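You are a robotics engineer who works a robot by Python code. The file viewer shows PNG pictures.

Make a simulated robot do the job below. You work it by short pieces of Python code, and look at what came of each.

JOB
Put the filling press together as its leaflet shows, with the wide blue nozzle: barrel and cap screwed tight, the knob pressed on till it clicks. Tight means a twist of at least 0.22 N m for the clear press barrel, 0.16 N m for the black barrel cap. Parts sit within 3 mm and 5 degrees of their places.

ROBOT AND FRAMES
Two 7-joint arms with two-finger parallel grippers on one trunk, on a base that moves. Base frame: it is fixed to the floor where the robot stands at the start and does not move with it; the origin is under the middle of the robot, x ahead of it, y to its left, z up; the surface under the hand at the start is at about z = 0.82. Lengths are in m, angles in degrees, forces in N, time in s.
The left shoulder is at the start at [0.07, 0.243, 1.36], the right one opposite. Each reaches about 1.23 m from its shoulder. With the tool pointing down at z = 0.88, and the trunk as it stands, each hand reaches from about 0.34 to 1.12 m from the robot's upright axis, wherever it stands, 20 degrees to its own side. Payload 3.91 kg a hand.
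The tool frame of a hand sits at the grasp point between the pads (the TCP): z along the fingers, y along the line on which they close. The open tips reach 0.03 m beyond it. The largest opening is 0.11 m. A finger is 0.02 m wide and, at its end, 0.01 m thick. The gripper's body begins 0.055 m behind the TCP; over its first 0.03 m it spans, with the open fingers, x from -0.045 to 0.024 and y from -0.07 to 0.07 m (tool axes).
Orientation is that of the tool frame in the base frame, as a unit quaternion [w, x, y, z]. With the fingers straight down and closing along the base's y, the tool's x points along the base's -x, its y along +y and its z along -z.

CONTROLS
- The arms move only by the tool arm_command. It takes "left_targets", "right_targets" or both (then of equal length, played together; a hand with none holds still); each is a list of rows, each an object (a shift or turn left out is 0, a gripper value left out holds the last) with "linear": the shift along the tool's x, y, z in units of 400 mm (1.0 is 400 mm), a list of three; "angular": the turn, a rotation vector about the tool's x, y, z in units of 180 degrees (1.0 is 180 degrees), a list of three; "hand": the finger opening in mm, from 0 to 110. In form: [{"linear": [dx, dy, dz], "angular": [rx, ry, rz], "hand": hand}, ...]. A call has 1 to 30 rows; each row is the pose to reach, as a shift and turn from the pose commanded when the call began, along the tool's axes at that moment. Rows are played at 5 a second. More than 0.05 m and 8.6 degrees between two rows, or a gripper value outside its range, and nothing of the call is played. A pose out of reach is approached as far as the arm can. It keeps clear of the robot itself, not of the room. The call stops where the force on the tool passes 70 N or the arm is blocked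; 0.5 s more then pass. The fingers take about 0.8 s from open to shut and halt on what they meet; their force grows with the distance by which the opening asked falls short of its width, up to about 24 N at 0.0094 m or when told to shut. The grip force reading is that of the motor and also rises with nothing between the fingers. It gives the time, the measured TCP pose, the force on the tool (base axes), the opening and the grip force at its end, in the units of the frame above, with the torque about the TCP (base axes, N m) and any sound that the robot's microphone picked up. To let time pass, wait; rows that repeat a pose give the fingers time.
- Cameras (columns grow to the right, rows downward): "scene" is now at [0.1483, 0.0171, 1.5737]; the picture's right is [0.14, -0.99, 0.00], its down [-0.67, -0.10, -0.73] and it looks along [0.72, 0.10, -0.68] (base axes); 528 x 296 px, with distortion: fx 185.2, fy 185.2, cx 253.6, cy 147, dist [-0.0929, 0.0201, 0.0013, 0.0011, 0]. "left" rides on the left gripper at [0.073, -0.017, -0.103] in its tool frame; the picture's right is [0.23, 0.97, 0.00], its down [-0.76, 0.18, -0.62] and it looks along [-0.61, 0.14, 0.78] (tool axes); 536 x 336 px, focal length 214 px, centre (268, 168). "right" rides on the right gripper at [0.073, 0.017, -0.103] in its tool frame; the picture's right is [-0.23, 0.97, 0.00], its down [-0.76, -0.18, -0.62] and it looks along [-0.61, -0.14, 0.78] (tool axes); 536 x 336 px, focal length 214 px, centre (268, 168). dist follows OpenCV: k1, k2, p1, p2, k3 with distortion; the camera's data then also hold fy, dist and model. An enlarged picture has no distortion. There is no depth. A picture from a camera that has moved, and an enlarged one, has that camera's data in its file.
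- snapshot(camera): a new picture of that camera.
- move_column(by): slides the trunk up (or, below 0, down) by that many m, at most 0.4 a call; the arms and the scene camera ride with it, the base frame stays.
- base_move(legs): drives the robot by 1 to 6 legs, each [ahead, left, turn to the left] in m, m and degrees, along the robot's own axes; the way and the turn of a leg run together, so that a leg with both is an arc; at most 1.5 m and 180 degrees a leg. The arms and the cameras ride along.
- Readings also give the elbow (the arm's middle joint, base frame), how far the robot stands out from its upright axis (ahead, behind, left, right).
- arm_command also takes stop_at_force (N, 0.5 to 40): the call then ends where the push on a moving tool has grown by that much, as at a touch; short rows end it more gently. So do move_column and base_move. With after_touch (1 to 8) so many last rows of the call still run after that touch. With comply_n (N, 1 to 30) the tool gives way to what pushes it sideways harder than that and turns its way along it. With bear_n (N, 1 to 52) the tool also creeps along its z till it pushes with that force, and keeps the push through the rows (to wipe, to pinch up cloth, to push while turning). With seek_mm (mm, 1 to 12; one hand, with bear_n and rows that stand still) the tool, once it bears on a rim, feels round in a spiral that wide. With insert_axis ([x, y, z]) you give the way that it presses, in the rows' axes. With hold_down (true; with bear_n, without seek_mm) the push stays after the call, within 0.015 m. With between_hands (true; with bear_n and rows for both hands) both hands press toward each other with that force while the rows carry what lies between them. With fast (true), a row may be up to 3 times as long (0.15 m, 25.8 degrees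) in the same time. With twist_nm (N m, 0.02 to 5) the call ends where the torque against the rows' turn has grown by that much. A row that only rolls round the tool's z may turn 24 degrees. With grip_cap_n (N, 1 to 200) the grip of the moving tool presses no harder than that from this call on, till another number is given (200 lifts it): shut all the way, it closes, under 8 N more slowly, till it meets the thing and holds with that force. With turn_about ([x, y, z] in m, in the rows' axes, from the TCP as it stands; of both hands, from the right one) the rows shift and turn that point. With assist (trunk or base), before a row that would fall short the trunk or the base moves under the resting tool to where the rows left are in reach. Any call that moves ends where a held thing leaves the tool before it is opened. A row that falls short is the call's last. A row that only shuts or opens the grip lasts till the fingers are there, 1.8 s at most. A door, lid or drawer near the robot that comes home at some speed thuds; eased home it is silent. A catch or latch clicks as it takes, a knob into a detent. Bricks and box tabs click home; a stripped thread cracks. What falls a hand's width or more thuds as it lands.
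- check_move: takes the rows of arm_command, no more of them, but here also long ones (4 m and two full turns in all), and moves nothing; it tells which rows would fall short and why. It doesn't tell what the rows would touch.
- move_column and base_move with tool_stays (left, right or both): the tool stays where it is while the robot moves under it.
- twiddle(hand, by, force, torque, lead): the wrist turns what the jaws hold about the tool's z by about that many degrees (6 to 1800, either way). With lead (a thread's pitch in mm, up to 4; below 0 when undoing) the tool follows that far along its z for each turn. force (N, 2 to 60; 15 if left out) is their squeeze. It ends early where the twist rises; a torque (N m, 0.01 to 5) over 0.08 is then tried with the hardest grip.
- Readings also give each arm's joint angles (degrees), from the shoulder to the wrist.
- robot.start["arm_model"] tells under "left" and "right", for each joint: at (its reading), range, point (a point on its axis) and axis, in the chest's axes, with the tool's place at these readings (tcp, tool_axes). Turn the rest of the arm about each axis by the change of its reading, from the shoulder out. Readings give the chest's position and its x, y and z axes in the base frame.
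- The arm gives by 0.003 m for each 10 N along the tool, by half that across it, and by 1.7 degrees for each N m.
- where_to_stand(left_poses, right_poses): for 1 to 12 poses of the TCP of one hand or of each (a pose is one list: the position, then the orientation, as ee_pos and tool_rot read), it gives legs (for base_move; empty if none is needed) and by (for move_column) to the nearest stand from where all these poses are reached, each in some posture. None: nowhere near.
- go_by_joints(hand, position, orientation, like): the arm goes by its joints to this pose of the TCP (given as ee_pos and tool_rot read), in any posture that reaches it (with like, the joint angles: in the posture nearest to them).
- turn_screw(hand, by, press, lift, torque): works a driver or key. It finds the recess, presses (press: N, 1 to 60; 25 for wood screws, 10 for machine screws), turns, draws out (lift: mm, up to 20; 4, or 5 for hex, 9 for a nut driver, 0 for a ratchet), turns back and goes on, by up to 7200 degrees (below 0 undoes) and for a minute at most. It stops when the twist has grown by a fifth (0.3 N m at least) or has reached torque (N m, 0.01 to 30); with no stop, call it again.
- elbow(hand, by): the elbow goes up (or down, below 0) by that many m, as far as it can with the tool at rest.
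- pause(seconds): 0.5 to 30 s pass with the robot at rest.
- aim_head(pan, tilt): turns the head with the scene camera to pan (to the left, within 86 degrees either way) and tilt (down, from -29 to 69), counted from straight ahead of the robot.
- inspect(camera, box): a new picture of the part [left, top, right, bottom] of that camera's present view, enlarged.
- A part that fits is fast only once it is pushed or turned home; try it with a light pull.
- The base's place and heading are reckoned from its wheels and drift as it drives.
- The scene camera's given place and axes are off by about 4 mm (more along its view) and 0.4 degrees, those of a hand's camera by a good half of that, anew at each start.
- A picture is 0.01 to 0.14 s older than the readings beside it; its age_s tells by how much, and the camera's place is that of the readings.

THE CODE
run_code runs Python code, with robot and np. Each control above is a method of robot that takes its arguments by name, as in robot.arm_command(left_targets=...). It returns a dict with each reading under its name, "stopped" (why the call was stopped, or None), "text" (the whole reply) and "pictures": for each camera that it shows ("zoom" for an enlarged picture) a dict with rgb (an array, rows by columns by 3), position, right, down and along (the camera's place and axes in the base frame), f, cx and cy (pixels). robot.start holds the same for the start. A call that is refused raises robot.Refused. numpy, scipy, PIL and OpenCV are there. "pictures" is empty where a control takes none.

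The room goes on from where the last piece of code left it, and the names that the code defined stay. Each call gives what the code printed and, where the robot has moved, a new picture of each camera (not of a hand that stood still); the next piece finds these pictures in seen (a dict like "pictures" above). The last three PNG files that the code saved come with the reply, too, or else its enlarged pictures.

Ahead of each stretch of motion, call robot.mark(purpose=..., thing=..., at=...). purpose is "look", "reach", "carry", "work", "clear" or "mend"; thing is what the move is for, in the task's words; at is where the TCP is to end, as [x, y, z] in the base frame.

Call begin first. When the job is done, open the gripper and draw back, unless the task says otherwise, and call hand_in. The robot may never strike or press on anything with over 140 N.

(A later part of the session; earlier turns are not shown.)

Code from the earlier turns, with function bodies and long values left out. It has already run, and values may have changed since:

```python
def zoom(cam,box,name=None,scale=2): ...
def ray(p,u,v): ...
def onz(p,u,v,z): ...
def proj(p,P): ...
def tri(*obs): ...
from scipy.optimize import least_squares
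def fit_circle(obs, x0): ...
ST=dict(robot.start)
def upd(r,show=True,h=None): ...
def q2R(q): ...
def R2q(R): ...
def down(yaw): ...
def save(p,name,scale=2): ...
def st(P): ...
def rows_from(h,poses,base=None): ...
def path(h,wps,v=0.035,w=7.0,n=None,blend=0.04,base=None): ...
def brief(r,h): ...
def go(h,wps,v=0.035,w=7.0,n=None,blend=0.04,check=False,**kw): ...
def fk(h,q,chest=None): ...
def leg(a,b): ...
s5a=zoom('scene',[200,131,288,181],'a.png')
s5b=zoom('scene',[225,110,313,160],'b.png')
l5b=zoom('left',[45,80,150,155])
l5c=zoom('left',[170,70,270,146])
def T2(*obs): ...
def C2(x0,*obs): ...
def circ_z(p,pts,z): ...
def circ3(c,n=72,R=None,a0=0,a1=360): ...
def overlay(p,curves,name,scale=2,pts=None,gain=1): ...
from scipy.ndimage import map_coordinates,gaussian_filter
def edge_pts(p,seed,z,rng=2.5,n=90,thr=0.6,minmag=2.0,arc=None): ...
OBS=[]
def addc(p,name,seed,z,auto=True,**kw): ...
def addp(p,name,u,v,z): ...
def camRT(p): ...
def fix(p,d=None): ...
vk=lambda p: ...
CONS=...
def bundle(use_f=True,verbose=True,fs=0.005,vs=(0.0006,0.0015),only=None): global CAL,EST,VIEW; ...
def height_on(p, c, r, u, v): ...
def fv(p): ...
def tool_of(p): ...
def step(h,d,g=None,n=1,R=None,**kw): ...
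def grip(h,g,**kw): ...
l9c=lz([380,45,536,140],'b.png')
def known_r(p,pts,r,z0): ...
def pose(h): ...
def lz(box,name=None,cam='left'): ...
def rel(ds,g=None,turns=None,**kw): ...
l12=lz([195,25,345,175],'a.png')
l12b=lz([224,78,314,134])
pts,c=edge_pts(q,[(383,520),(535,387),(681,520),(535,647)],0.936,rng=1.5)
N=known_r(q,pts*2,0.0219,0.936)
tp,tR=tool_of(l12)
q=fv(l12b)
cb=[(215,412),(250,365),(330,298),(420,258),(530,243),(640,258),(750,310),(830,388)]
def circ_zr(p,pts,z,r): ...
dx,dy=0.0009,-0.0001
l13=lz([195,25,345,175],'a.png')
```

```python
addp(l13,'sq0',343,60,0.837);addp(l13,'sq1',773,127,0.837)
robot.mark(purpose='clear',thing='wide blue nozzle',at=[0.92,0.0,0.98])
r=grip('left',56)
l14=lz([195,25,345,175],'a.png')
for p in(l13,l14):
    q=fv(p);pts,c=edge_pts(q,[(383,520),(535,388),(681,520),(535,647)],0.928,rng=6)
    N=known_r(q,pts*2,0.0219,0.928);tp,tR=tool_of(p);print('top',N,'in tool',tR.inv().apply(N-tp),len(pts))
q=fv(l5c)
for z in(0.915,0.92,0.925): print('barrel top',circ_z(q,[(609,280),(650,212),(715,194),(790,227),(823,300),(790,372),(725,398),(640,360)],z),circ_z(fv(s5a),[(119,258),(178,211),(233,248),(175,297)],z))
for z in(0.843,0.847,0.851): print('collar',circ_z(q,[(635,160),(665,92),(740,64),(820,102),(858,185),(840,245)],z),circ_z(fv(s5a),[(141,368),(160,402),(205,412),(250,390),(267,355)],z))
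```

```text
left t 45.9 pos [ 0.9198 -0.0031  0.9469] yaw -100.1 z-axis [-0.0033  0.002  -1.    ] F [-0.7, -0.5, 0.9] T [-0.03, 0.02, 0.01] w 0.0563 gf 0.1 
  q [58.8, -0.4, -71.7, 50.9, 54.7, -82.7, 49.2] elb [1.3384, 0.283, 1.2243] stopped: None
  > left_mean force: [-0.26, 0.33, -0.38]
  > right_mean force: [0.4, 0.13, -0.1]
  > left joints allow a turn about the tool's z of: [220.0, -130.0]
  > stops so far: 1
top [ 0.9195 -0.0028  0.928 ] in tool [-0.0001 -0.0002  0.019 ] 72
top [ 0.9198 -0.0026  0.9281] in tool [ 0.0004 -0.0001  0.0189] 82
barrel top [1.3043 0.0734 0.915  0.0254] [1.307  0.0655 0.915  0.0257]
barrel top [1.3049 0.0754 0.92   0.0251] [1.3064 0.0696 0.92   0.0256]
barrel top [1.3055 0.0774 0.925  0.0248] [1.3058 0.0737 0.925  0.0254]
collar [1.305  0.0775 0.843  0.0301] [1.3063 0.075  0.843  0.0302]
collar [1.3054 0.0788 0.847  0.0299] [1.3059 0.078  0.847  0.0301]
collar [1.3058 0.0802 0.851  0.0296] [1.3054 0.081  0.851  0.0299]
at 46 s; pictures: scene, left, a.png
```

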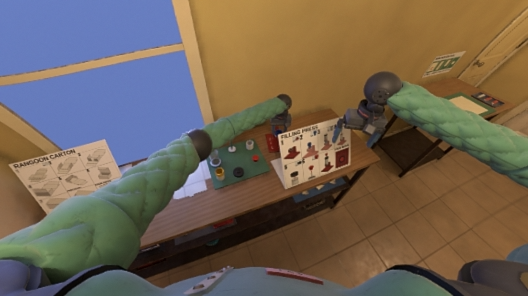

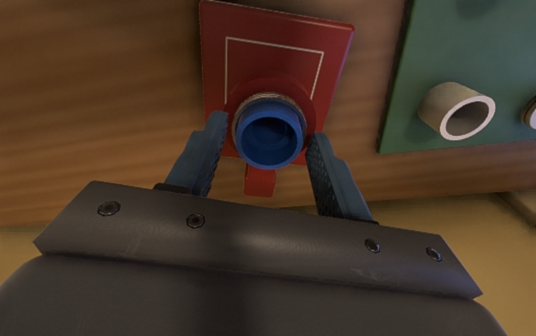

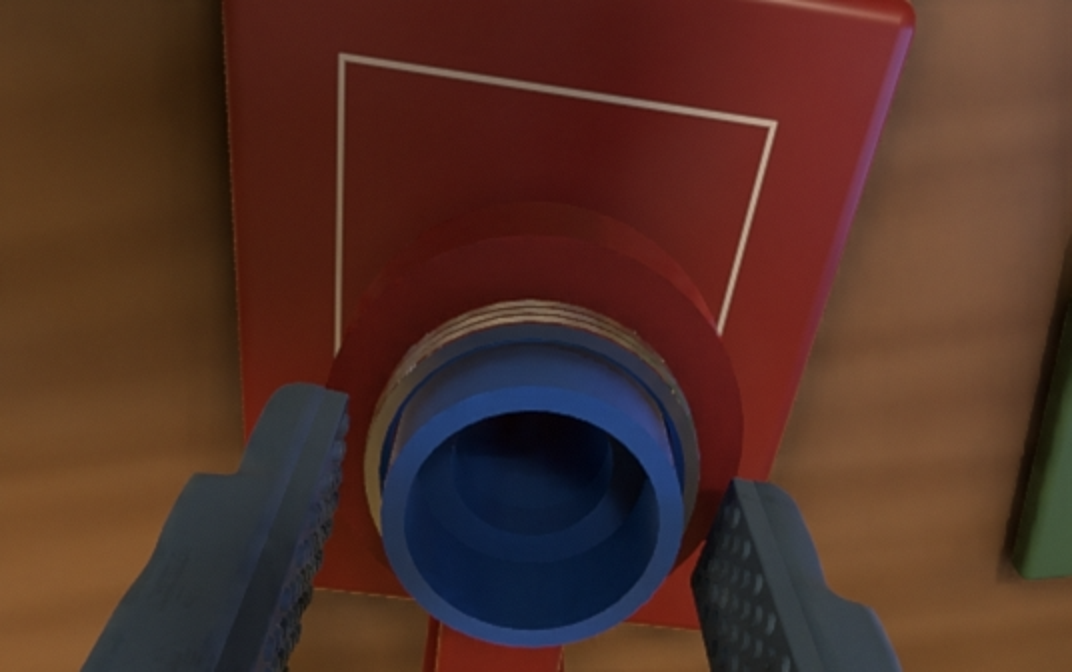

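```python
robot.mark(purpose='reach',thing='clear press barrel',at=[1.3056,0.0785,0.915])
r=go('left',[([0.92,-0.003,1.03],down(-100),72),([1.08,0.005,1.05],down(-80),72),([1.3056,0.0785,1.04],down(-48),72),([1.3056,0.0785,0.975],down(-45),72)],v=0.036,blend=0.05)
l15=lz([190,40,350,160],'a.png');L15=robot.snapshot(camera='left')['pictures']['left'];L15['cam']='left'
```

```text
left t 50.7 pos [1.3066 0.0821 0.9736] yaw -45.2 z-axis [ 0.0002  0.0033 -1.    ] F [-0.5, -0.2, -0.1] T [0.02, -0.02, 0.0] w 0.072 gf 0.0 
  q [40.9, 39.1, -57.2, 97.7, 53.9, -91.6, 102.9] elb [1.7161, 0.3803, 1.1771] stopped: None
  > left joints allow a turn about the tool's z of: [280.0, -120.0]
  > stops so far: 1
at 51 s; pictures: scene, left, a.png
```

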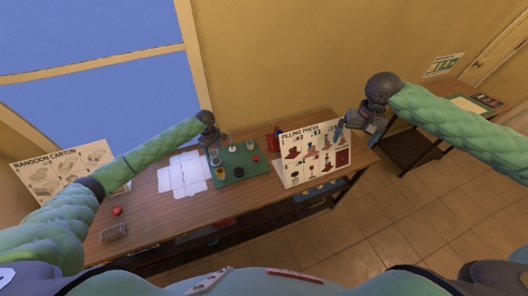

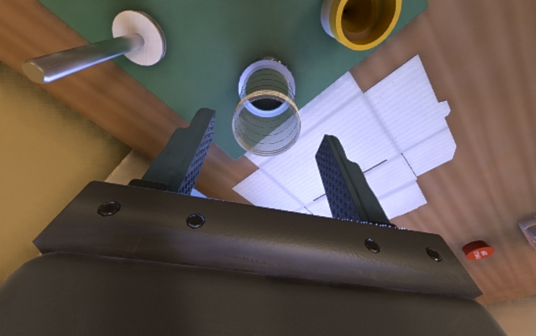

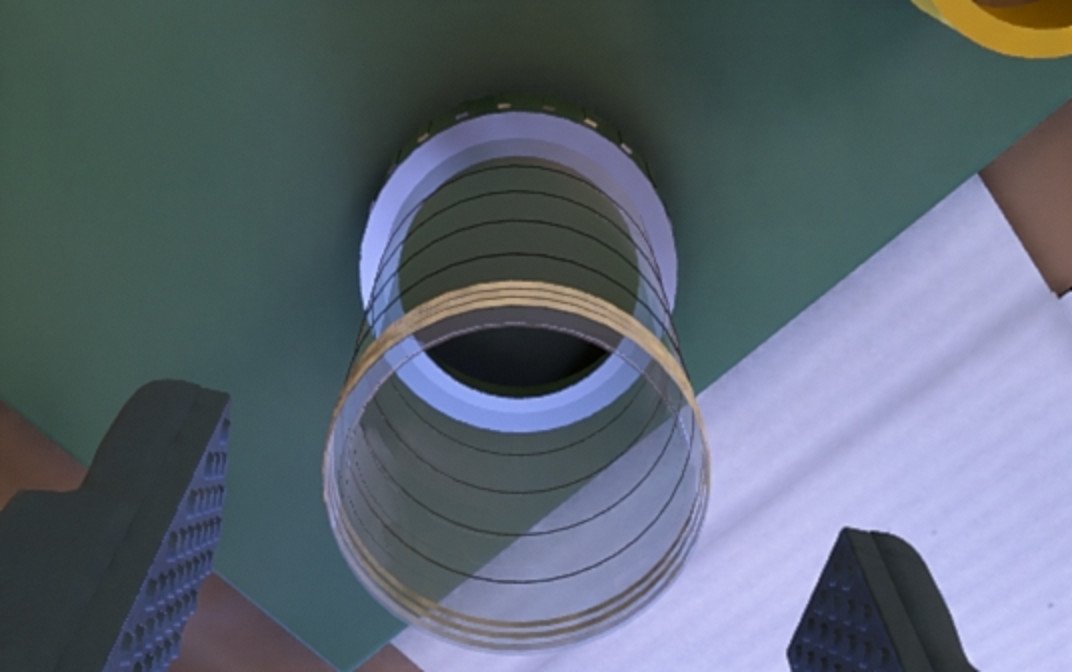

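```python
l15b=lz([10,0,180,105],'a.png')
def auto(p,name,rng=4,**kw):
    q=fv(p);pts,c=edge_pts(q,EST[name].copy(),EST[name][2],rng=rng,**kw)
    print(name,c,'vs',EST[name],len(pts))
    if len(pts)>24: pts=pts[np.linspace(0,len(pts)-1,24).astype(int)]
    OBS.append((p,name,pts));return pts
pa=auto(l15b,'disc');pb=auto(l15b,'rod',rng=5)
overlay(l15b,[],'a.png',pts=np.r_[pa,pb])
pc=addc(l15,'collar',[(360,262),(400,160),(520,110),(630,157),(677,265),(520,433)],0.847,rng=1.5)
addc(l5c,'collar',[(635,160),(665,92),(740,64),(820,102),(858,185),(840,245),(750,287)],0.847,auto=False)
addc(s5a,'collar',[(141,368),(160,402),(205,412),(250,390),(267,355)],0.847,auto=False)
addc(l15,'btop',[(327,480),(380,360),(515,305),(650,355),(707,480),(660,605),(515,655),(385,612)],0.928,auto=False)
addc(l5c,'btop',[(607,280),(650,210),(715,192),(790,227),(825,300),(790,376),(725,403),(640,364)],0.928,auto=False)
CONS.append(lambda g:(g('btop')[:2]-g('collar')[:2])/0.0002)
# the ring's oblique outlines were poor: drop them
OBS[:]=[o for o in OBS if not(o[1]=='ring' and (o[0] is l5b or o[0] is s5b))]
bundle(fs=0.003,only=['left','ring','collar','btop','rod','disc','fing',vk(l15)])
overlay(fv(l15),[circ3(EST['collar']),circ3(EST['btop']),circ3([*EST['btop'][:3],0.0228])],'b.png',pts=pc)
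tp,tR=tool_of(l15);print(tp,tR.apply([0,0,1]),pose('left')[0])
```

```text
disc [1.2053 0.0022 0.8435 0.0219] vs [1.2034 0.0017 0.8435 0.0219] 38
rod [1.2037 0.002  0.9571 0.005 ] vs [1.2034 0.0018 0.9571 0.0048] 19
collar [1.308  0.0806 0.847  0.0301] 24
collar [1.3063 0.0791 0.847  0.0298] 7
collar [1.3058 0.0881 0.847  0.0298] 5
btop [1.3099 0.0794 0.928  0.0267] 8
btop [1.3064 0.078  0.928  0.0254] 8
  big ring ('left', 1.0855, 0.0792, 1.0803) 4.23
  big rod ('left', 1.0839, 0.072, 1.0137) 2.01
  big ring ('left', 0.9145, 0.0755, 1.1182) 2.45
  big ring ('left', 0.9148, 0.0755, 1.0585) 3.84
  big disc ('left', 1.2426, 0.1224, 1.077) 2.21
  big rod ('left', 1.2426, 0.1224, 1.077) 2.59
  big collar ('left', 1.3581, 0.2522, 1.3618) 2.72
  big btop ('left', 1.2426, 0.1224, 1.077) 4.51
  big btop ('left', 1.3581, 0.2522, 1.3618) 2.54
cost 149.6
left [-0.0015 -0.0004  0.0036  0.0039  0.0035 -0.003  -0.0024] sd [0.2 0.6 1.2 1.4 1.3 1.2 1.9]
ring [ 0.9189 -0.0013  0.9152  0.0255] sd [0.3 0.7 1.3 0.1]
collar [1.3061 0.08   0.8482 0.0295] sd [0.5 0.6 1.4 0.1]
btop [1.3063 0.08   0.9322 0.0252] sd [0.5 0.6 1.3 0.1]
rod [1.2036 0.0023 0.9576 0.0048] sd [0.4 0.6 1.3 0. ]
disc [1.2039 0.0023 0.8439 0.0219] sd [0.4 0.6 1.3 0.1]
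fing [0.0097 0.0014 0.03  ] sd [0.1 0.3 0.9]
('left', 1.2426, 0.1224, 1.077) [-0.0004 -0.0001  0.0003  0.0028 -0.0006 -0.0008] sd [0.5 0.4 0.4 1.2 1.3 1.2]
[1.3063 0.0818 0.9731] [-0.0026  0.0039 -1.    ] [1.3066 0.0821 0.9736]
at 51 s; pictures: a.png, b.png
```

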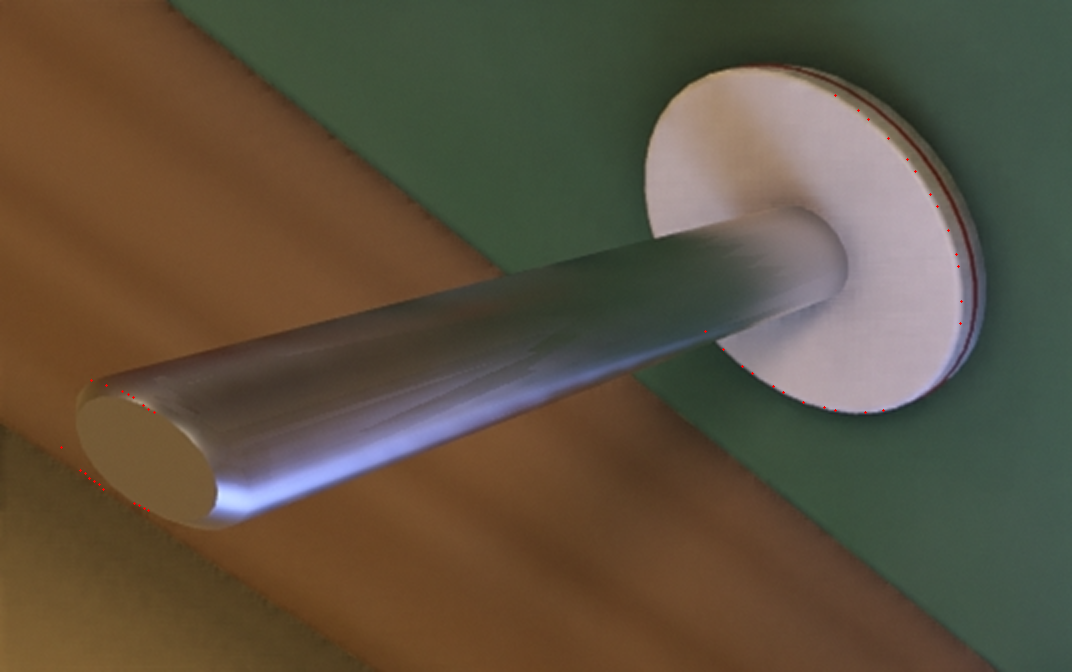

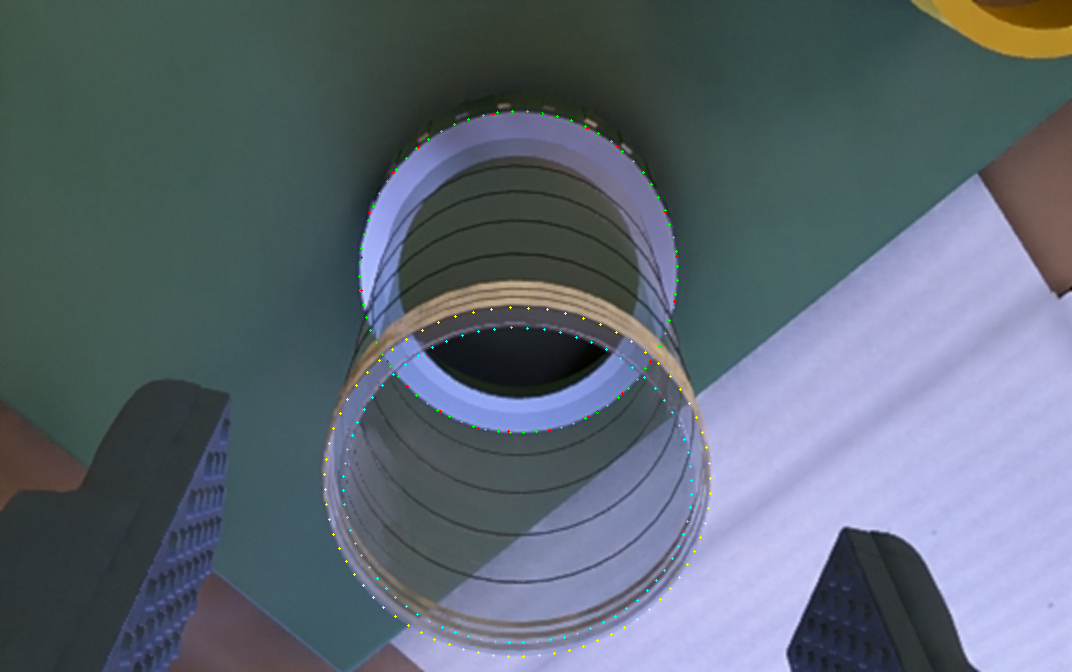

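```python
OBS[:]=[o for o in OBS if o[0] is not l15b]
addc(l15b,'rod',[(77,420),(105,395),(160,413),(205,457),(218,495),(190,522),(130,500),(90,460)],0.9576,auto=False)
addc(l15b,'disc',[(645,185),(670,103),(750,67),(850,108),(930,205),(959,310),(935,385),(860,413),(750,372)],0.844,rng=1.5)
bundle(fs=0.003,only=['left','ring','collar','btop','rod','disc',vk(l15)])
def go_rel(tp,tR,wps,**kw):
    """move with the picture-corrected pose (tp,tR) as the start"""
    pk={k:kw.pop(k) for k in('v','w','n','blend') if k in kw}
    rows=rows_from('left',path('left',wps,base=(tp,tR),**pk),base=(tp,tR))
    r=upd(robot.arm_command(left_targets=rows,**kw),False);brief(r,'left');return r
tp,tR=tool_of(l15);c=EST['collar'];print(tp,tR.apply([0,0,1]))
r=go_rel(tp,tR,[([c[0],c[1],0.955],down(-45),72),([c[0],c[1],0.923],down(-45),72)],v=0.02)
l16=lz([190,60,350,215],'a.png')
```

```text
rod [1.2035 0.0019 0.9576 0.0049] 8
disc [1.2042 0.0026 0.844  0.0221] 24
  big ring ('left', 1.0855, 0.0792, 1.0803) 4.25
  big ring ('left', 0.9145, 0.0755, 1.1182) 2.44
  big ring ('left', 0.9148, 0.0755, 1.0585) 3.86
  big collar ('left', 1.3581, 0.2522, 1.3618) 2.52
  big btop ('left', 1.2426, 0.1224, 1.077) 4.76
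  big btop ('left', 1.3581, 0.2522, 1.3618) 3.49
cost 139.3
left [-0.0012 -0.0005  0.0026  0.0029  0.0022 -0.0029  0.0006] sd [0.2 0.6 1.2 1.3 1.2 1.2 1.9]
ring [ 0.919  -0.0011  0.9155  0.0255] sd [0.3 0.7 1.3 0.1]
collar [1.306  0.0801 0.8487 0.0296] sd [0.5 0.6 1.4 0.1]
btop [1.3062 0.0801 0.9325 0.0254] sd [0.5 0.6 1.3 0.1]
rod [1.2038 0.0023 0.9576 0.0048] sd [0.4 0.6 1.3 0. ]
disc [1.2038 0.0022 0.8441 0.0219] sd [0.4 0.6 1.3 0.1]
('left', 1.2426, 0.1224, 1.077) [-0.0004 -0.0001 -0.0006  0.0011 -0.0011  0.0002] sd [0.5 0.4 0.4 1.2 1.3 1.2]
[1.3059 0.082  0.9739] [-0.0011  0.0033 -1.    ]
left t 52.2 pos [1.3058 0.0785 0.9231] yaw -44.6 z-axis [ 0.0003 -0.0042 -1.    ] F [0.9, -0.3, -0.3] T [0.02, 0.04, -0.02] w 0.072 gf 0.0 
  q [38.8, 37.6, -57.9, 93.7, 51.2, -87.7, 101.6] elb [1.7115, 0.3883, 1.1567] stopped: None
  > left joints allow a turn about the tool's z of: [280.0, -120.0]
  > stops so far: 1
at 52 s; pictures: scene, left, a.png
```

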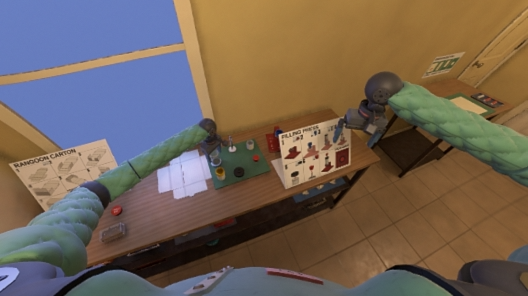

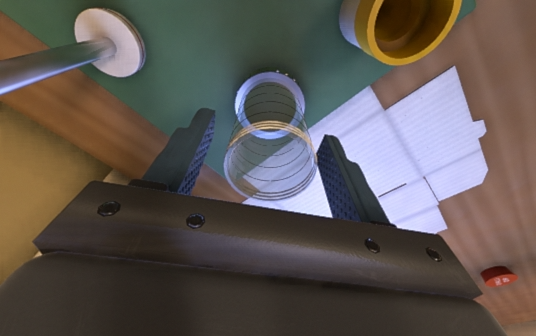

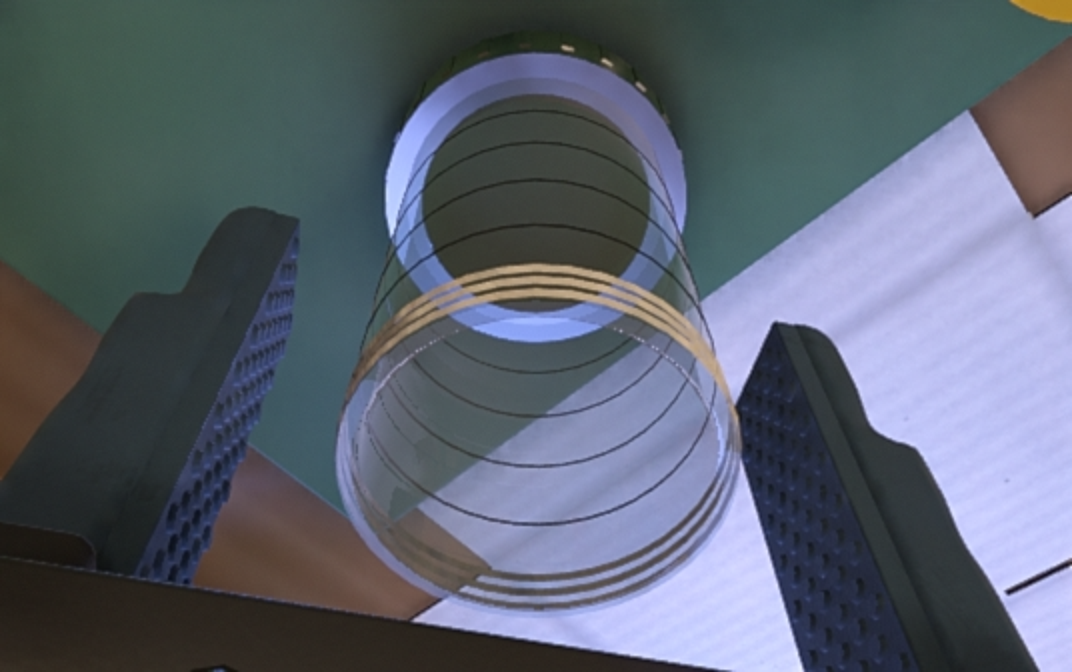

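```python
l16b=lz([40,0,180,88]);save(l16b,'b.png')
pc=addc(l16,'collar',[(385,195),(425,100),(535,52),(645,100),(686,200),(535,342)],0.8487,rng=1.5)
addc(l16,'btop',[(336,455),(385,357),(535,299),(690,357),(741,450),(690,560),(535,614),(390,565)],0.9325,auto=False)
pd=auto(l16b,'disc',rng=6)
bundle(fs=0.003,only=['left','collar','btop',vk(l16)])
overlay(l16b,[],'b.png',pts=pd)
tp,tR=tool_of(l16);print(tp,tR.apply([0,0,1]))
for n in('collar','btop'): print(n,'in tool',tR.inv().apply(EST[n][:3]-tp))
```

```text
collar [1.3068 0.08   0.8487 0.03  ] 24
btop [1.3072 0.0797 0.9325 0.026 ] 8
disc [1.204  0.0013 0.8441 0.022 ] vs [1.2038 0.0022 0.8441 0.0219] 77
  big ring ('left', 1.0855, 0.0792, 1.0803) 4.26
  big ring ('left', 0.9145, 0.0755, 1.1182) 2.45
  big ring ('left', 0.9148, 0.0755, 1.0585) 3.86
  big collar ('left', 1.3581, 0.2522, 1.3618) 2.48
  big btop ('left', 1.2426, 0.1224, 1.077) 4.8
  big btop ('left', 1.3581, 0.2522, 1.3618) 3.59
  big btop ('left', 1.2413, 0.119, 1.0262) 2.42
cost 152.0
left [-0.0012 -0.0005  0.0026  0.0027  0.002  -0.0024  0.0005] sd [0.2 0.6 1.2 1.3 1.2 1.1 1.9]
collar [1.306  0.0797 0.8484 0.0296] sd [0.4 0.5 1.3 0.1]
btop [1.3062 0.0797 0.932  0.0254] sd [0.4 0.5 1.2 0.1]
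('left', 1.2413, 0.119, 1.0262) [ 0.0004 -0.     -0.0002  0.0007 -0.0002  0.0011] sd [0.4 0.4 0.4 1.3 1.2 1.1]
[1.3058 0.079  0.9232] [-0.     -0.0034 -1.    ]
collar in tool [0.0005 0.0009 0.0748]
btop in tool [ 0.0002  0.0008 -0.0088]
at 52 s; pictures: b.png
```

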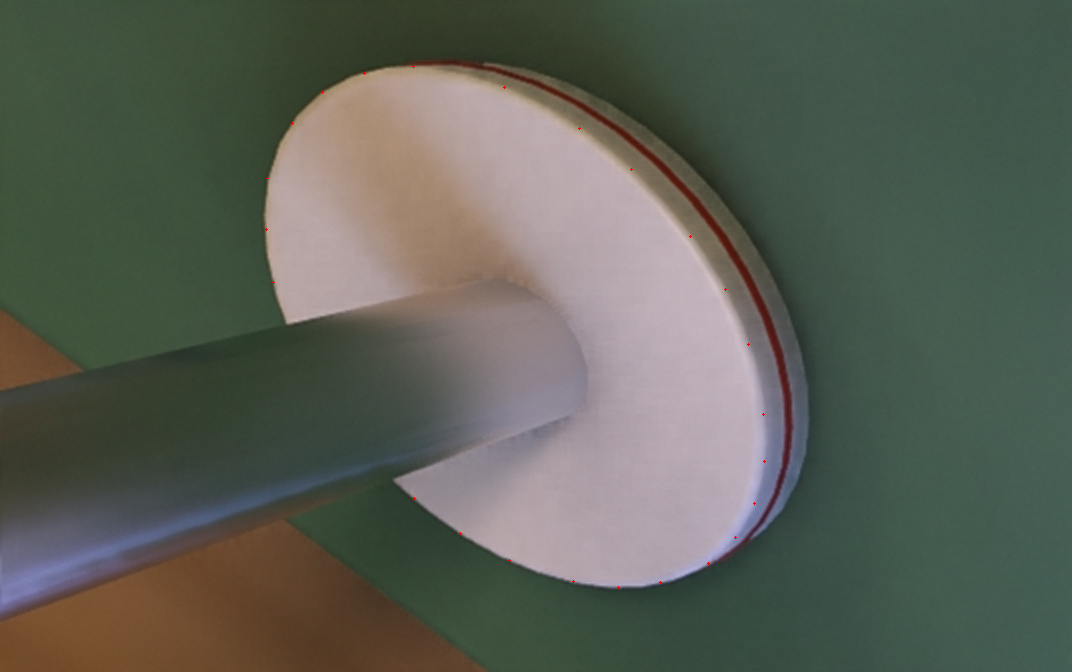

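```python
r=grip('left',38)
if 0.045<ST['left_width']<0.054:
    robot.mark(purpose='carry',thing='clear press barrel',at=[0.919,-0.001,1.003])
    p,R=pose('left')
    r=go('left',[([p[0],p[1],1.07],down(-42)),([1.08,0.015,1.075],down(-10)),([0.9195,0.001,1.07],down(12)),([0.9195,0.001,1.028],down(12))],v=0.032,blend=0.05)
    l17=lz([190,30,350,215],'a.png');l17b=lz([180,20,360,150],'b.png');s17=lz([235,100,323,150],'c.png',cam='scene')
```

```text
left t 52.7 pos [1.3054 0.0782 0.9243] yaw -44.7 z-axis [ 0.002  -0.0025 -1.    ] F [-0.2, -0.4, 1.1] T [-0.03, 0.03, 0.04] w 0.0494 gf 23.8 
  q [38.8, 37.6, -57.9, 93.7, 51.2, -87.8, 101.6] elb [1.7115, 0.3883, 1.1567] stopped: None
  > left_mean force: [0.14, -0.11, 0.14]
  > right_mean force: [-0.2, -0.11, 0.11]
  > left joints allow a turn about the tool's z of: [280.0, -120.0]
  > stops so far: 1
left t 58.0 pos [0.9225 0.0017 1.0267] yaw 12.1 z-axis [ 0.0023 -0.0018 -1.    ] F [0.0, 0.0, -1.2] T [0.01, 0.0, 0.0] w 0.0494 gf 24.3 
  q [53.9, -1.8, -54.0, 59.3, 40.0, -96.4, 158.8] elb [1.3349, 0.3065, 1.1948] stopped: None
  > left joints allow a turn about the tool's z of: [340.0, -30.0]
  > stops so far: 1
at 58 s; pictures: scene, left, a.png, b.png, c.png
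```

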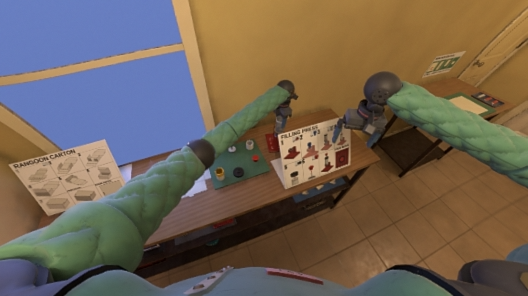

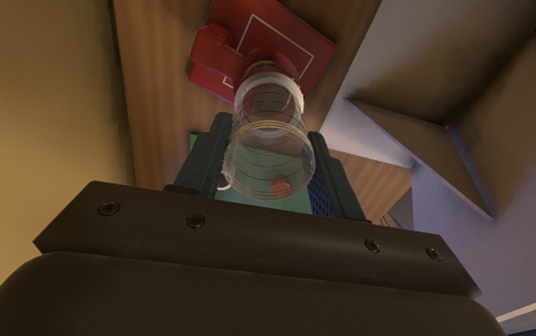

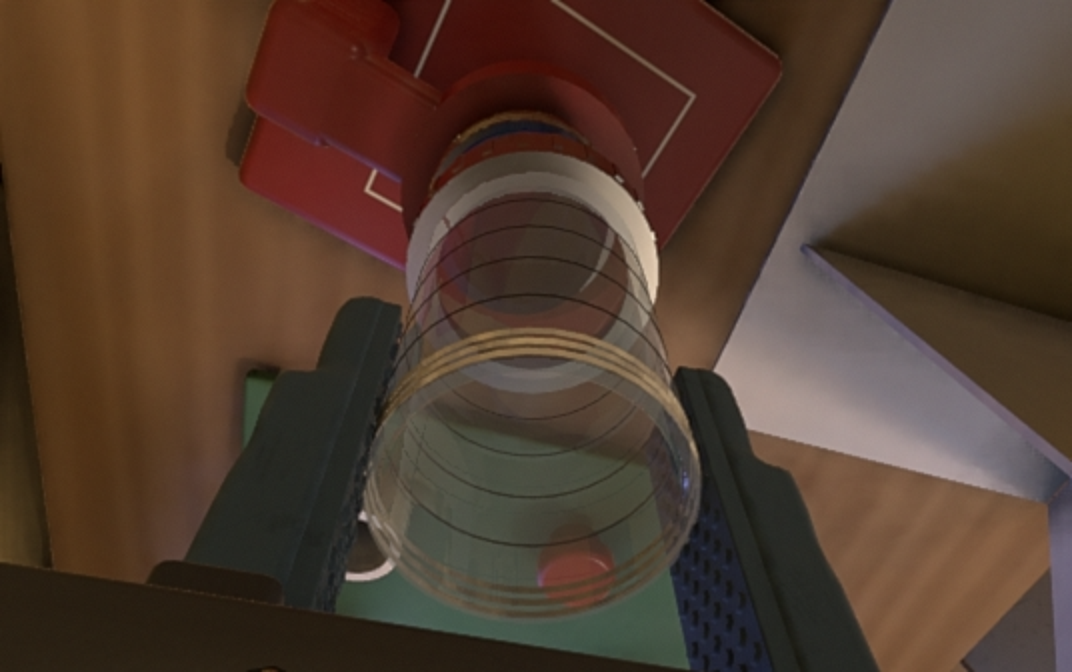

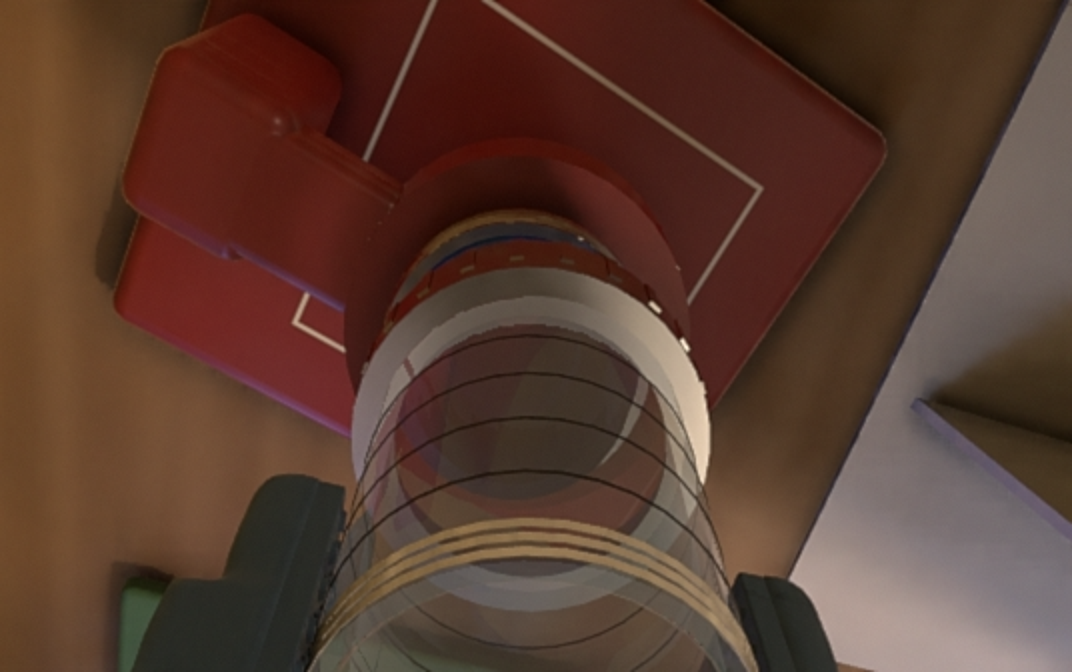

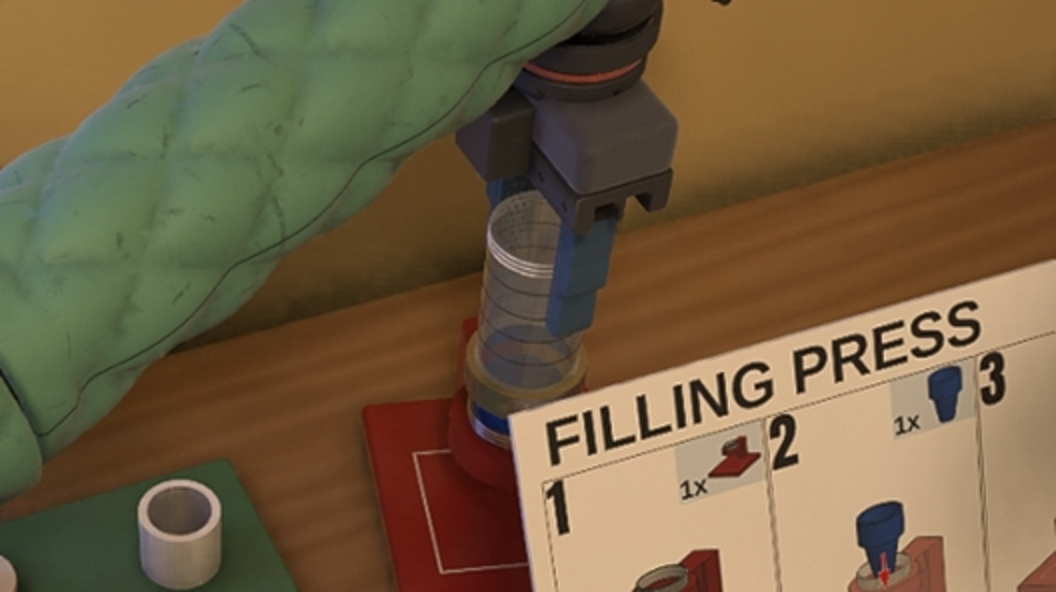

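```python
l17c=lz([190,0,350,100],'a.png')
def corner(p,name,rad=9):
    """subpixel corner of the white square, from its two lines, near the predicted place"""
    k=int(name[2]);q=fv(p);C=EST[name];im=p['rgb'].astype(float);g=gaussian_filter(im[...,1],0.6)
    lines=[]
    for nb in((k+1)%4,(k-1)%4):
        D=EST['sq%d'%nb]-C;D/=np.linalg.norm(D)
        U=proj(q,[C+D*s for s in np.linspace(0.004,0.012,12)]);t=U[-1]-U[0];t/=np.linalg.norm(t);n=np.array([-t[1],t[0]])
        ss=np.arange(-rad,rad+.01,0.1);P=[]
        for u in U:
            Q=u+ss[:,None]*n;pr=map_coordinates(g,[Q[:,1]-.5,Q[:,0]-.5],order=1)
            w=np.clip(pr-(pr.max()+np.median(pr))/2,0,None)
            if pr.max()-np.median(pr)>20: P.append(u+n*(w@ss/w.sum()))
        P=np.array(P);lines.append((n,np.median(P@n)))
    return np.linalg.solve([l[0] for l in lines],[l[1] for l in lines])*2
for n in('sq0','sq2','sq3'):
    u=corner(l17c,n);print(n,u,proj(fv(l17c),EST[n])*2);addp(l17c,n,*u,0.837)
bundle(fs=0.003,only=['left','ring','sq0','sq2',vk(l17)])
tp,tR=tool_of(l17);print(tp,tR.apply([0,0,1]))
q=fv(l17b);pts,c=edge_pts(q,[(352,430),(400,322),(530,267),(660,322),(711,440),(530,610)],0.952,rng=1.5)
Cc=known_r(q,pts*2,EST['collar'][3],0.952);print('collar',Cc,tR.inv().apply(Cc-tp),len(pts),'at z',circ_z(q,pts*2,tp[2]-0.0752))
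Bt=known_r(fv(l17),[(364,480),(405,400),(533,352),(660,400),(702,480),(660,572),(533,617),(410,577)],EST['btop'][3],1.035);print('top',Bt,tR.inv().apply(Bt-tp))
overlay(q,[circ3(EST['ring'])],'b.png',pts=pts)
```

```text
sq0 [827.2643 378.752 ] [[838.1064 371.3643]]
sq2 [223.4604 552.0926] [[231.104  545.1274]]
sq3 [419.8889  97.9447] [[430.112   89.6838]]
  big ring ('left', 1.0855, 0.0792, 1.0803) 4.26
  big ring ('left', 0.9145, 0.0755, 1.1182) 2.48
  big ring ('left', 0.9148, 0.0755, 1.0585) 3.82
  big collar ('left', 1.3581, 0.2522, 1.3618) 2.48
  big btop ('left', 1.2426, 0.1224, 1.077) 4.79
  big btop ('left', 1.3581, 0.2522, 1.3618) 3.59
  big btop ('left', 1.2413, 0.119, 1.0262) 2.42
cost 158.5
left [-0.0012 -0.0005  0.0025  0.0029  0.0027 -0.0024  0.0007] sd [0.2 0.6 1.  1.2 1.1 1.1 1.8]
ring [ 0.9192 -0.0011  0.9156  0.0255] sd [0.3 0.4 1.1 0.1]
sq0 [0.8809 0.0441 0.8367] sd [0.3 0.4 1.1]
sq2 [ 0.9579 -0.0462  0.8367] sd [0.3 0.4 1.1]
('left', 0.8534, -0.03, 1.1299) [ 0.0009 -0.0004 -0.0003  0.001   0.0015  0.0008] sd [0.5 0.5 0.5 1.4 1.3 1.3]
[0.9214 0.0024 1.0266] [ 0.0007 -0.0008 -1.    ]
collar [0.9207 0.0023 0.9516] [0.0007 0.0001 0.075 ] 76 at z [0.9208 0.0023 0.9514 0.0296]
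top [0.9207 0.0021 1.0347] [ 0.0008 -0.0001 -0.0081]
at 58 s; pictures: a.png, b.png
```

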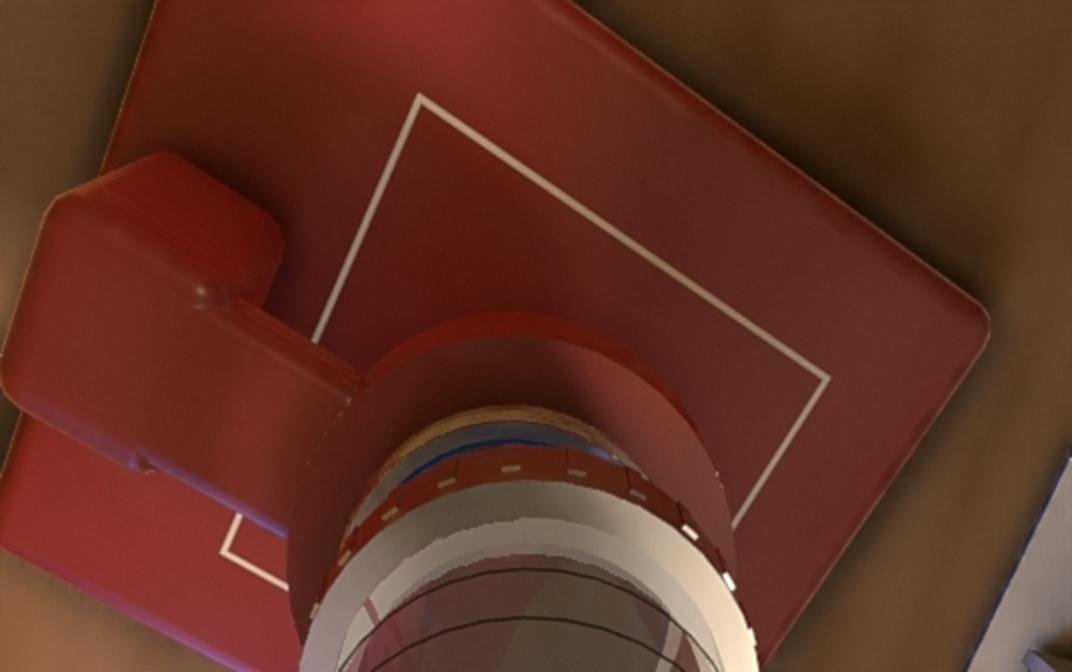

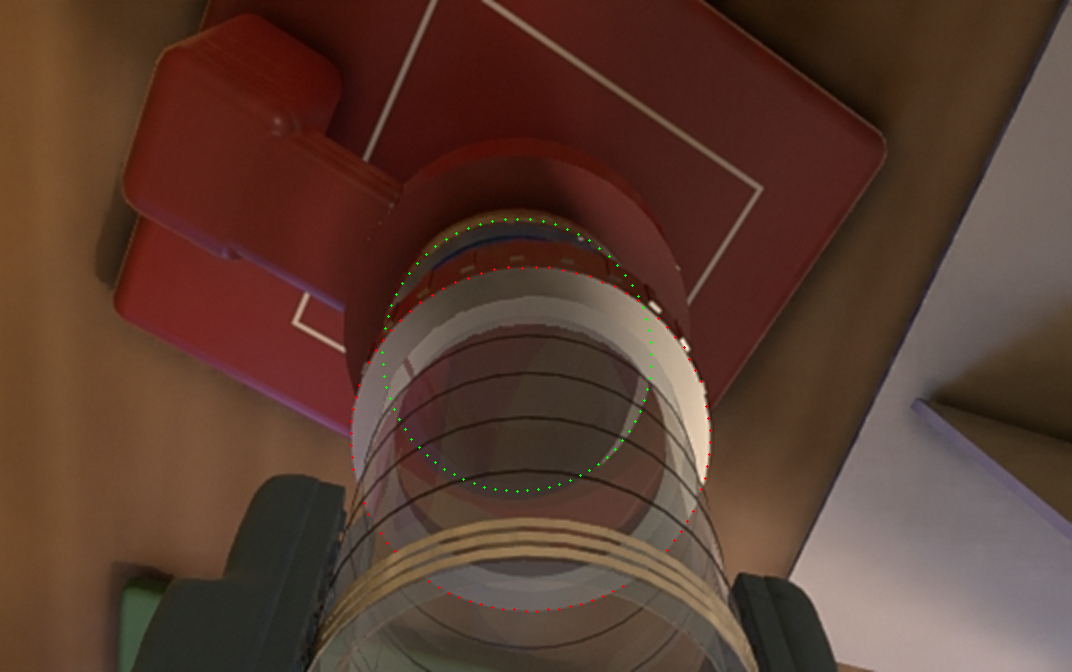

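```python
def AX(): return (EST['sq0'][:2]+EST['sq2'][:2]+EST['sq1'][:2]+EST['sq3'][:2])/4
d=AX()-Cc[:2];print(d)
r=rel([[d[0]*0.7,d[1]*0.7,-0.003],[d[0],d[1],-0.008],[d[0],d[1],-0.013],[d[0],d[1],-0.0165]])
def locate(p,names,show=True):
    """fit only this view's correction from the plate's corners"""
    U={}
    for n in names:
        try: U[n]=corner(p,n)/2
        except Exception as e: print('no',n)
    def res(x):
        q=fix(p,CAL['left']+np.r_[x,0])
        return np.r_[x/np.r_[[0.0008]*3,[0.0015]*3],np.concatenate([(proj(q,EST[n])[0]-u)/0.6 for n,u in U.items()])]
    s=least_squares(res,np.zeros(6),x_scale=1e-3);VIEW[vk(p)]=s.x
    if show: print('view',s.x,'res',np.round(s.fun[6:],1))
    return U
l18=lz([180,15,360,145],'a.png');U=locate(l18,['sq0','sq2','sq3'])
def held(p,ct,r,rng=3):
    tp,tR=tool_of(p);c0=tp+tR.apply(ct);q=fv(p)
    pts,c=edge_pts(q,np.r_[c0,r],c0[2],rng=rng)
    C=known_r(q,pts*2,r,c0[2]);print('held: at z',c,'by size',C,'in tool',tR.inv().apply(C-tp),len(pts),'tool',tp,tR.apply([0,0,1]));return C,pts
Cc,pts=held(l18,[0.0007,0.0001,0.075],EST['collar'][3]);print('offset',AX()-Cc[:2])
```

```text
[-0.0013 -0.0033]
left t 59.0 pos [ 0.9199 -0.0001  1.0103] yaw 12.1 z-axis [ 0.0007  0.0002 -1.    ] F [0.1, -0.8, -1.5] T [-0.01, -0.07, 0.04] w 0.0494 gf 23.6 
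  q [54.2, -2.2, -55.1, 57.0, 40.5, -94.3, 158.3] elb [1.3257, 0.3066, 1.198] stopped: None
  > left joints allow a turn about the tool's z of: [340.0, -30.0]
  > stops so far: 1
  pic pose [ 0.9199 -0.0001  1.0103] [ 0.0007  0.0002 -1.    ]
view [-0.0007 -0.0005 -0.0006  0.0007 -0.0007 -0.0002] res [ 0.4 -0.1 -0.6 -0.2 -0.1  0. ]
held: at z [ 0.9188 -0.0014  0.9354  0.0296] by size [ 0.9188 -0.0014  0.9354] in tool [0.0007 0.0001 0.075 ] 72 tool [ 0.9195 -0.0012  1.0104] [ 0.0003 -0.0008 -1.    ]
offset [0.0007 0.0003]
at 59 s; pictures: scene, left, a.png
```

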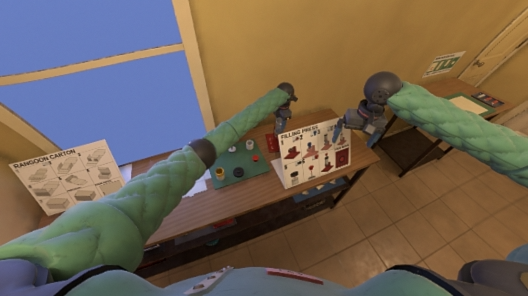

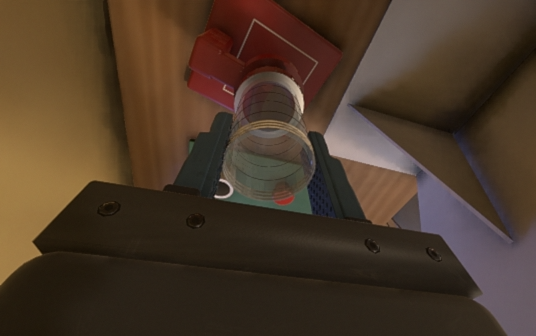

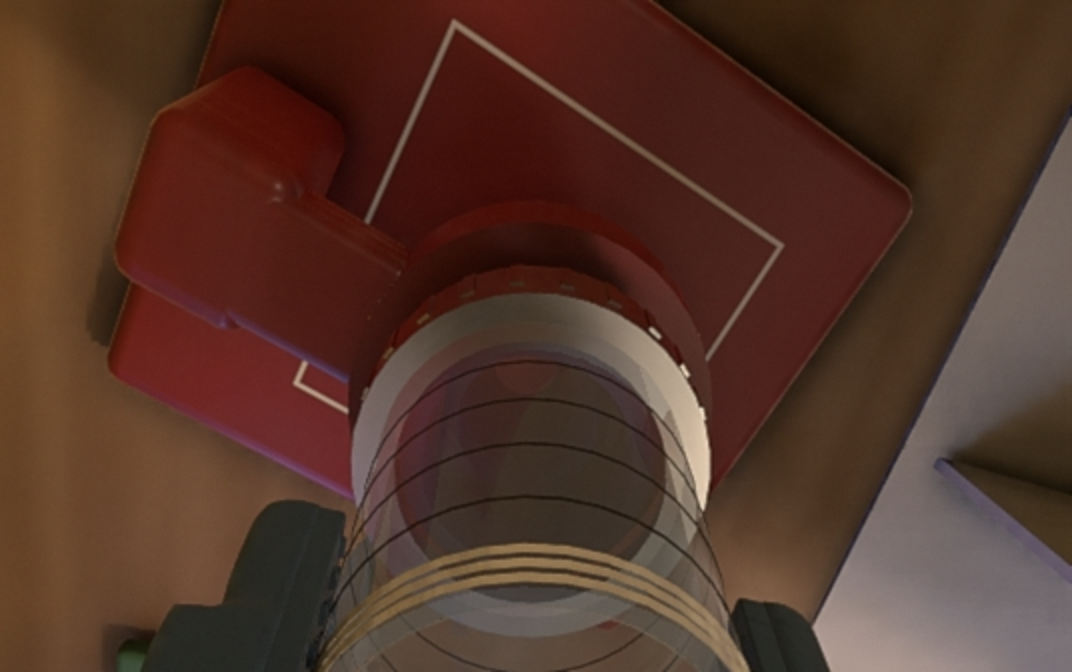

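```python
dx,dy=0.0006,0.0003
r=rel([[dx,dy,-z] for z in(0.002,0.005,0.008,0.011,0.014,0.017)],stop_at_force=6)
l19=lz([180,15,360,145],'a.png');U=locate(l19,['sq0','sq2','sq3'])
Cc,pts=held(l19,[0.0007,0.0001,0.075],EST['collar'][3]);print('offset',AX()-Cc[:2])
s19=lz([235,100,323,150],'c.png',cam='scene')
```

```text
left t 60.5 pos [ 0.9213 -0.0005  1.0061] yaw 12.0 z-axis [ 0.0032 -0.0003 -1.    ] F [0.1, 2.1, 0.2] T [0.02, -0.02, 0.01] w 0.0494 gf 24.3 
  q [53.9, -2.3, -55.0, 56.6, 40.2, -94.1, 158.1] elb [1.3291, 0.3041, 1.193] stopped: stopped in row 5 (left hand): the force on the tool changed by as much as was asked; the commanded pose now lies on the row's line, as far along as the tool got
  > left joints allow a turn about the tool's z of: [340.0, -30.0]
  > stops so far: 1
  > stopped in row 5 (left hand): the force on the tool changed by as much as was asked; the commanded pose now lies on the row's line, as far along as the tool got
  pic pose [ 0.9213 -0.0005  1.0061] [ 0.0032 -0.0003 -1.    ]
view [ 0.0001 -0.001  -0.0005  0.0011  0.0003 -0.0004] res [ 0.2 -0.6  0.1 -0.  -0.3  0.2]
held: at z [ 0.9196 -0.0012  0.9308  0.0296] by size [ 0.9196 -0.0011  0.9306] in tool [ 0.0007 -0.      0.0752] 76 tool [ 0.9201 -0.0009  1.0058] [ 0.0022 -0.0007 -1.    ]
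offset [-0.0001  0.0001]
at 60 s; pictures: scene, left, a.png, c.png
```

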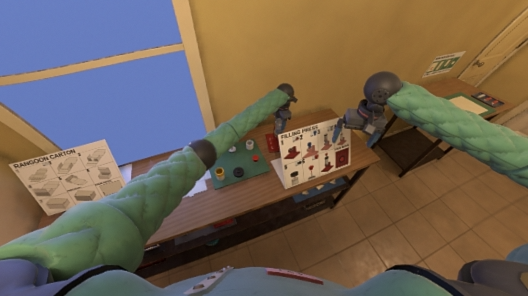

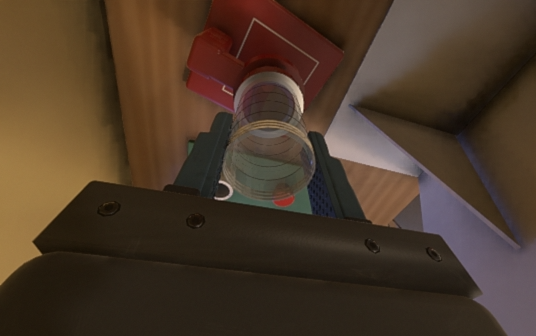

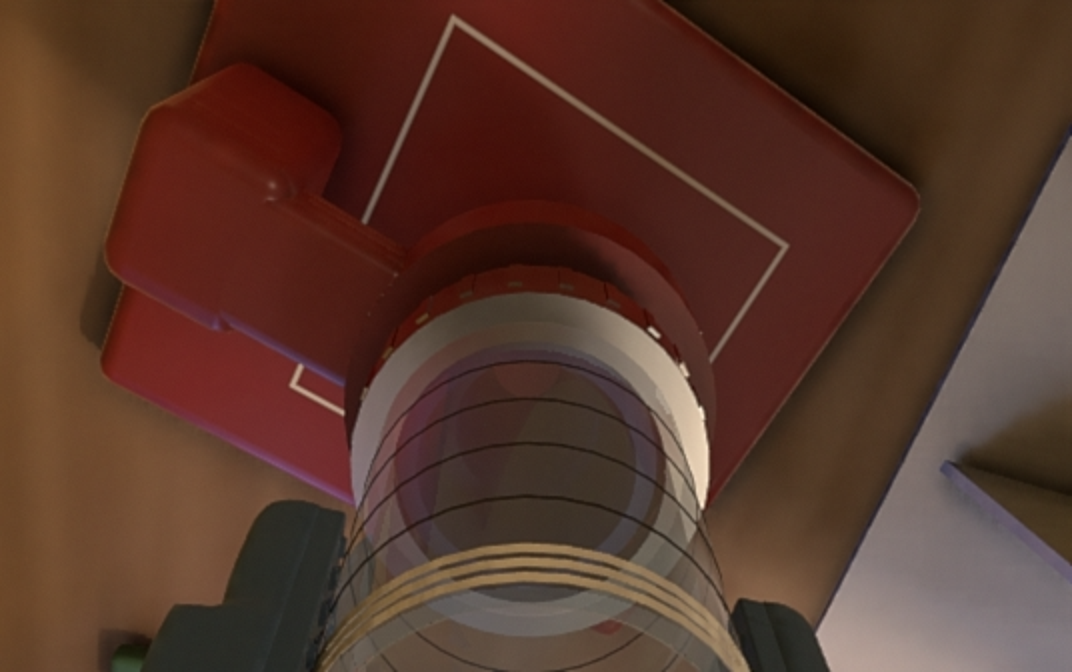

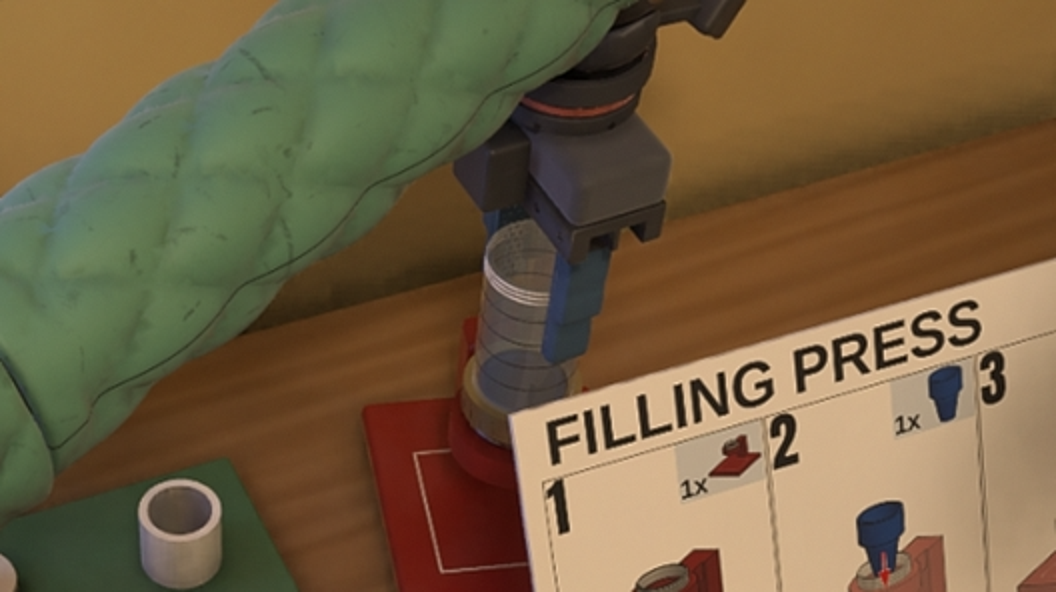

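```python
l19b=lz([210,62,330,142]);q=fv(l19b)
locate(l14,['sq0','sq1']);q4=fv(l14);pts,c=edge_pts(q4,[(383,520),(535,388),(681,520),(535,647)],0.928,rng=3);NZ=known_r(q4,pts*2,0.0219,0.928);print('nozzle',NZ,NZ[:2]-AX())
print('collar bottom on mat',height_on(fv(l16),EST['collar'],0.0302,535,30),height_on(fv(s5a),EST['collar'],0.0302,208,430),'disc bottom',height_on(fv(l16b),EST['disc'],0.0221,770,270),height_on(fv(l9c),EST['disc'],0.0221,680,225))
overlay(q,[],'a.png',gain=2.0)
overlay(q,[circ3([*NZ,0.0219]),circ3([*Cc,0.0225])],'b.png',gain=2.0)
```

```text
view [-0.0003 -0.0007  0.0003  0.0004 -0.0002 -0.0002] res [ 0.4 -0.  -0.6 -0.2]
nozzle [ 0.9195 -0.0017  0.9282] [ 0.     -0.0006]
collar bottom on mat 0.8351086438915156 0.8343885667415024 disc bottom 0.8349713636844254 0.8338816271718612
at 60 s; pictures: a.png, b.png
```

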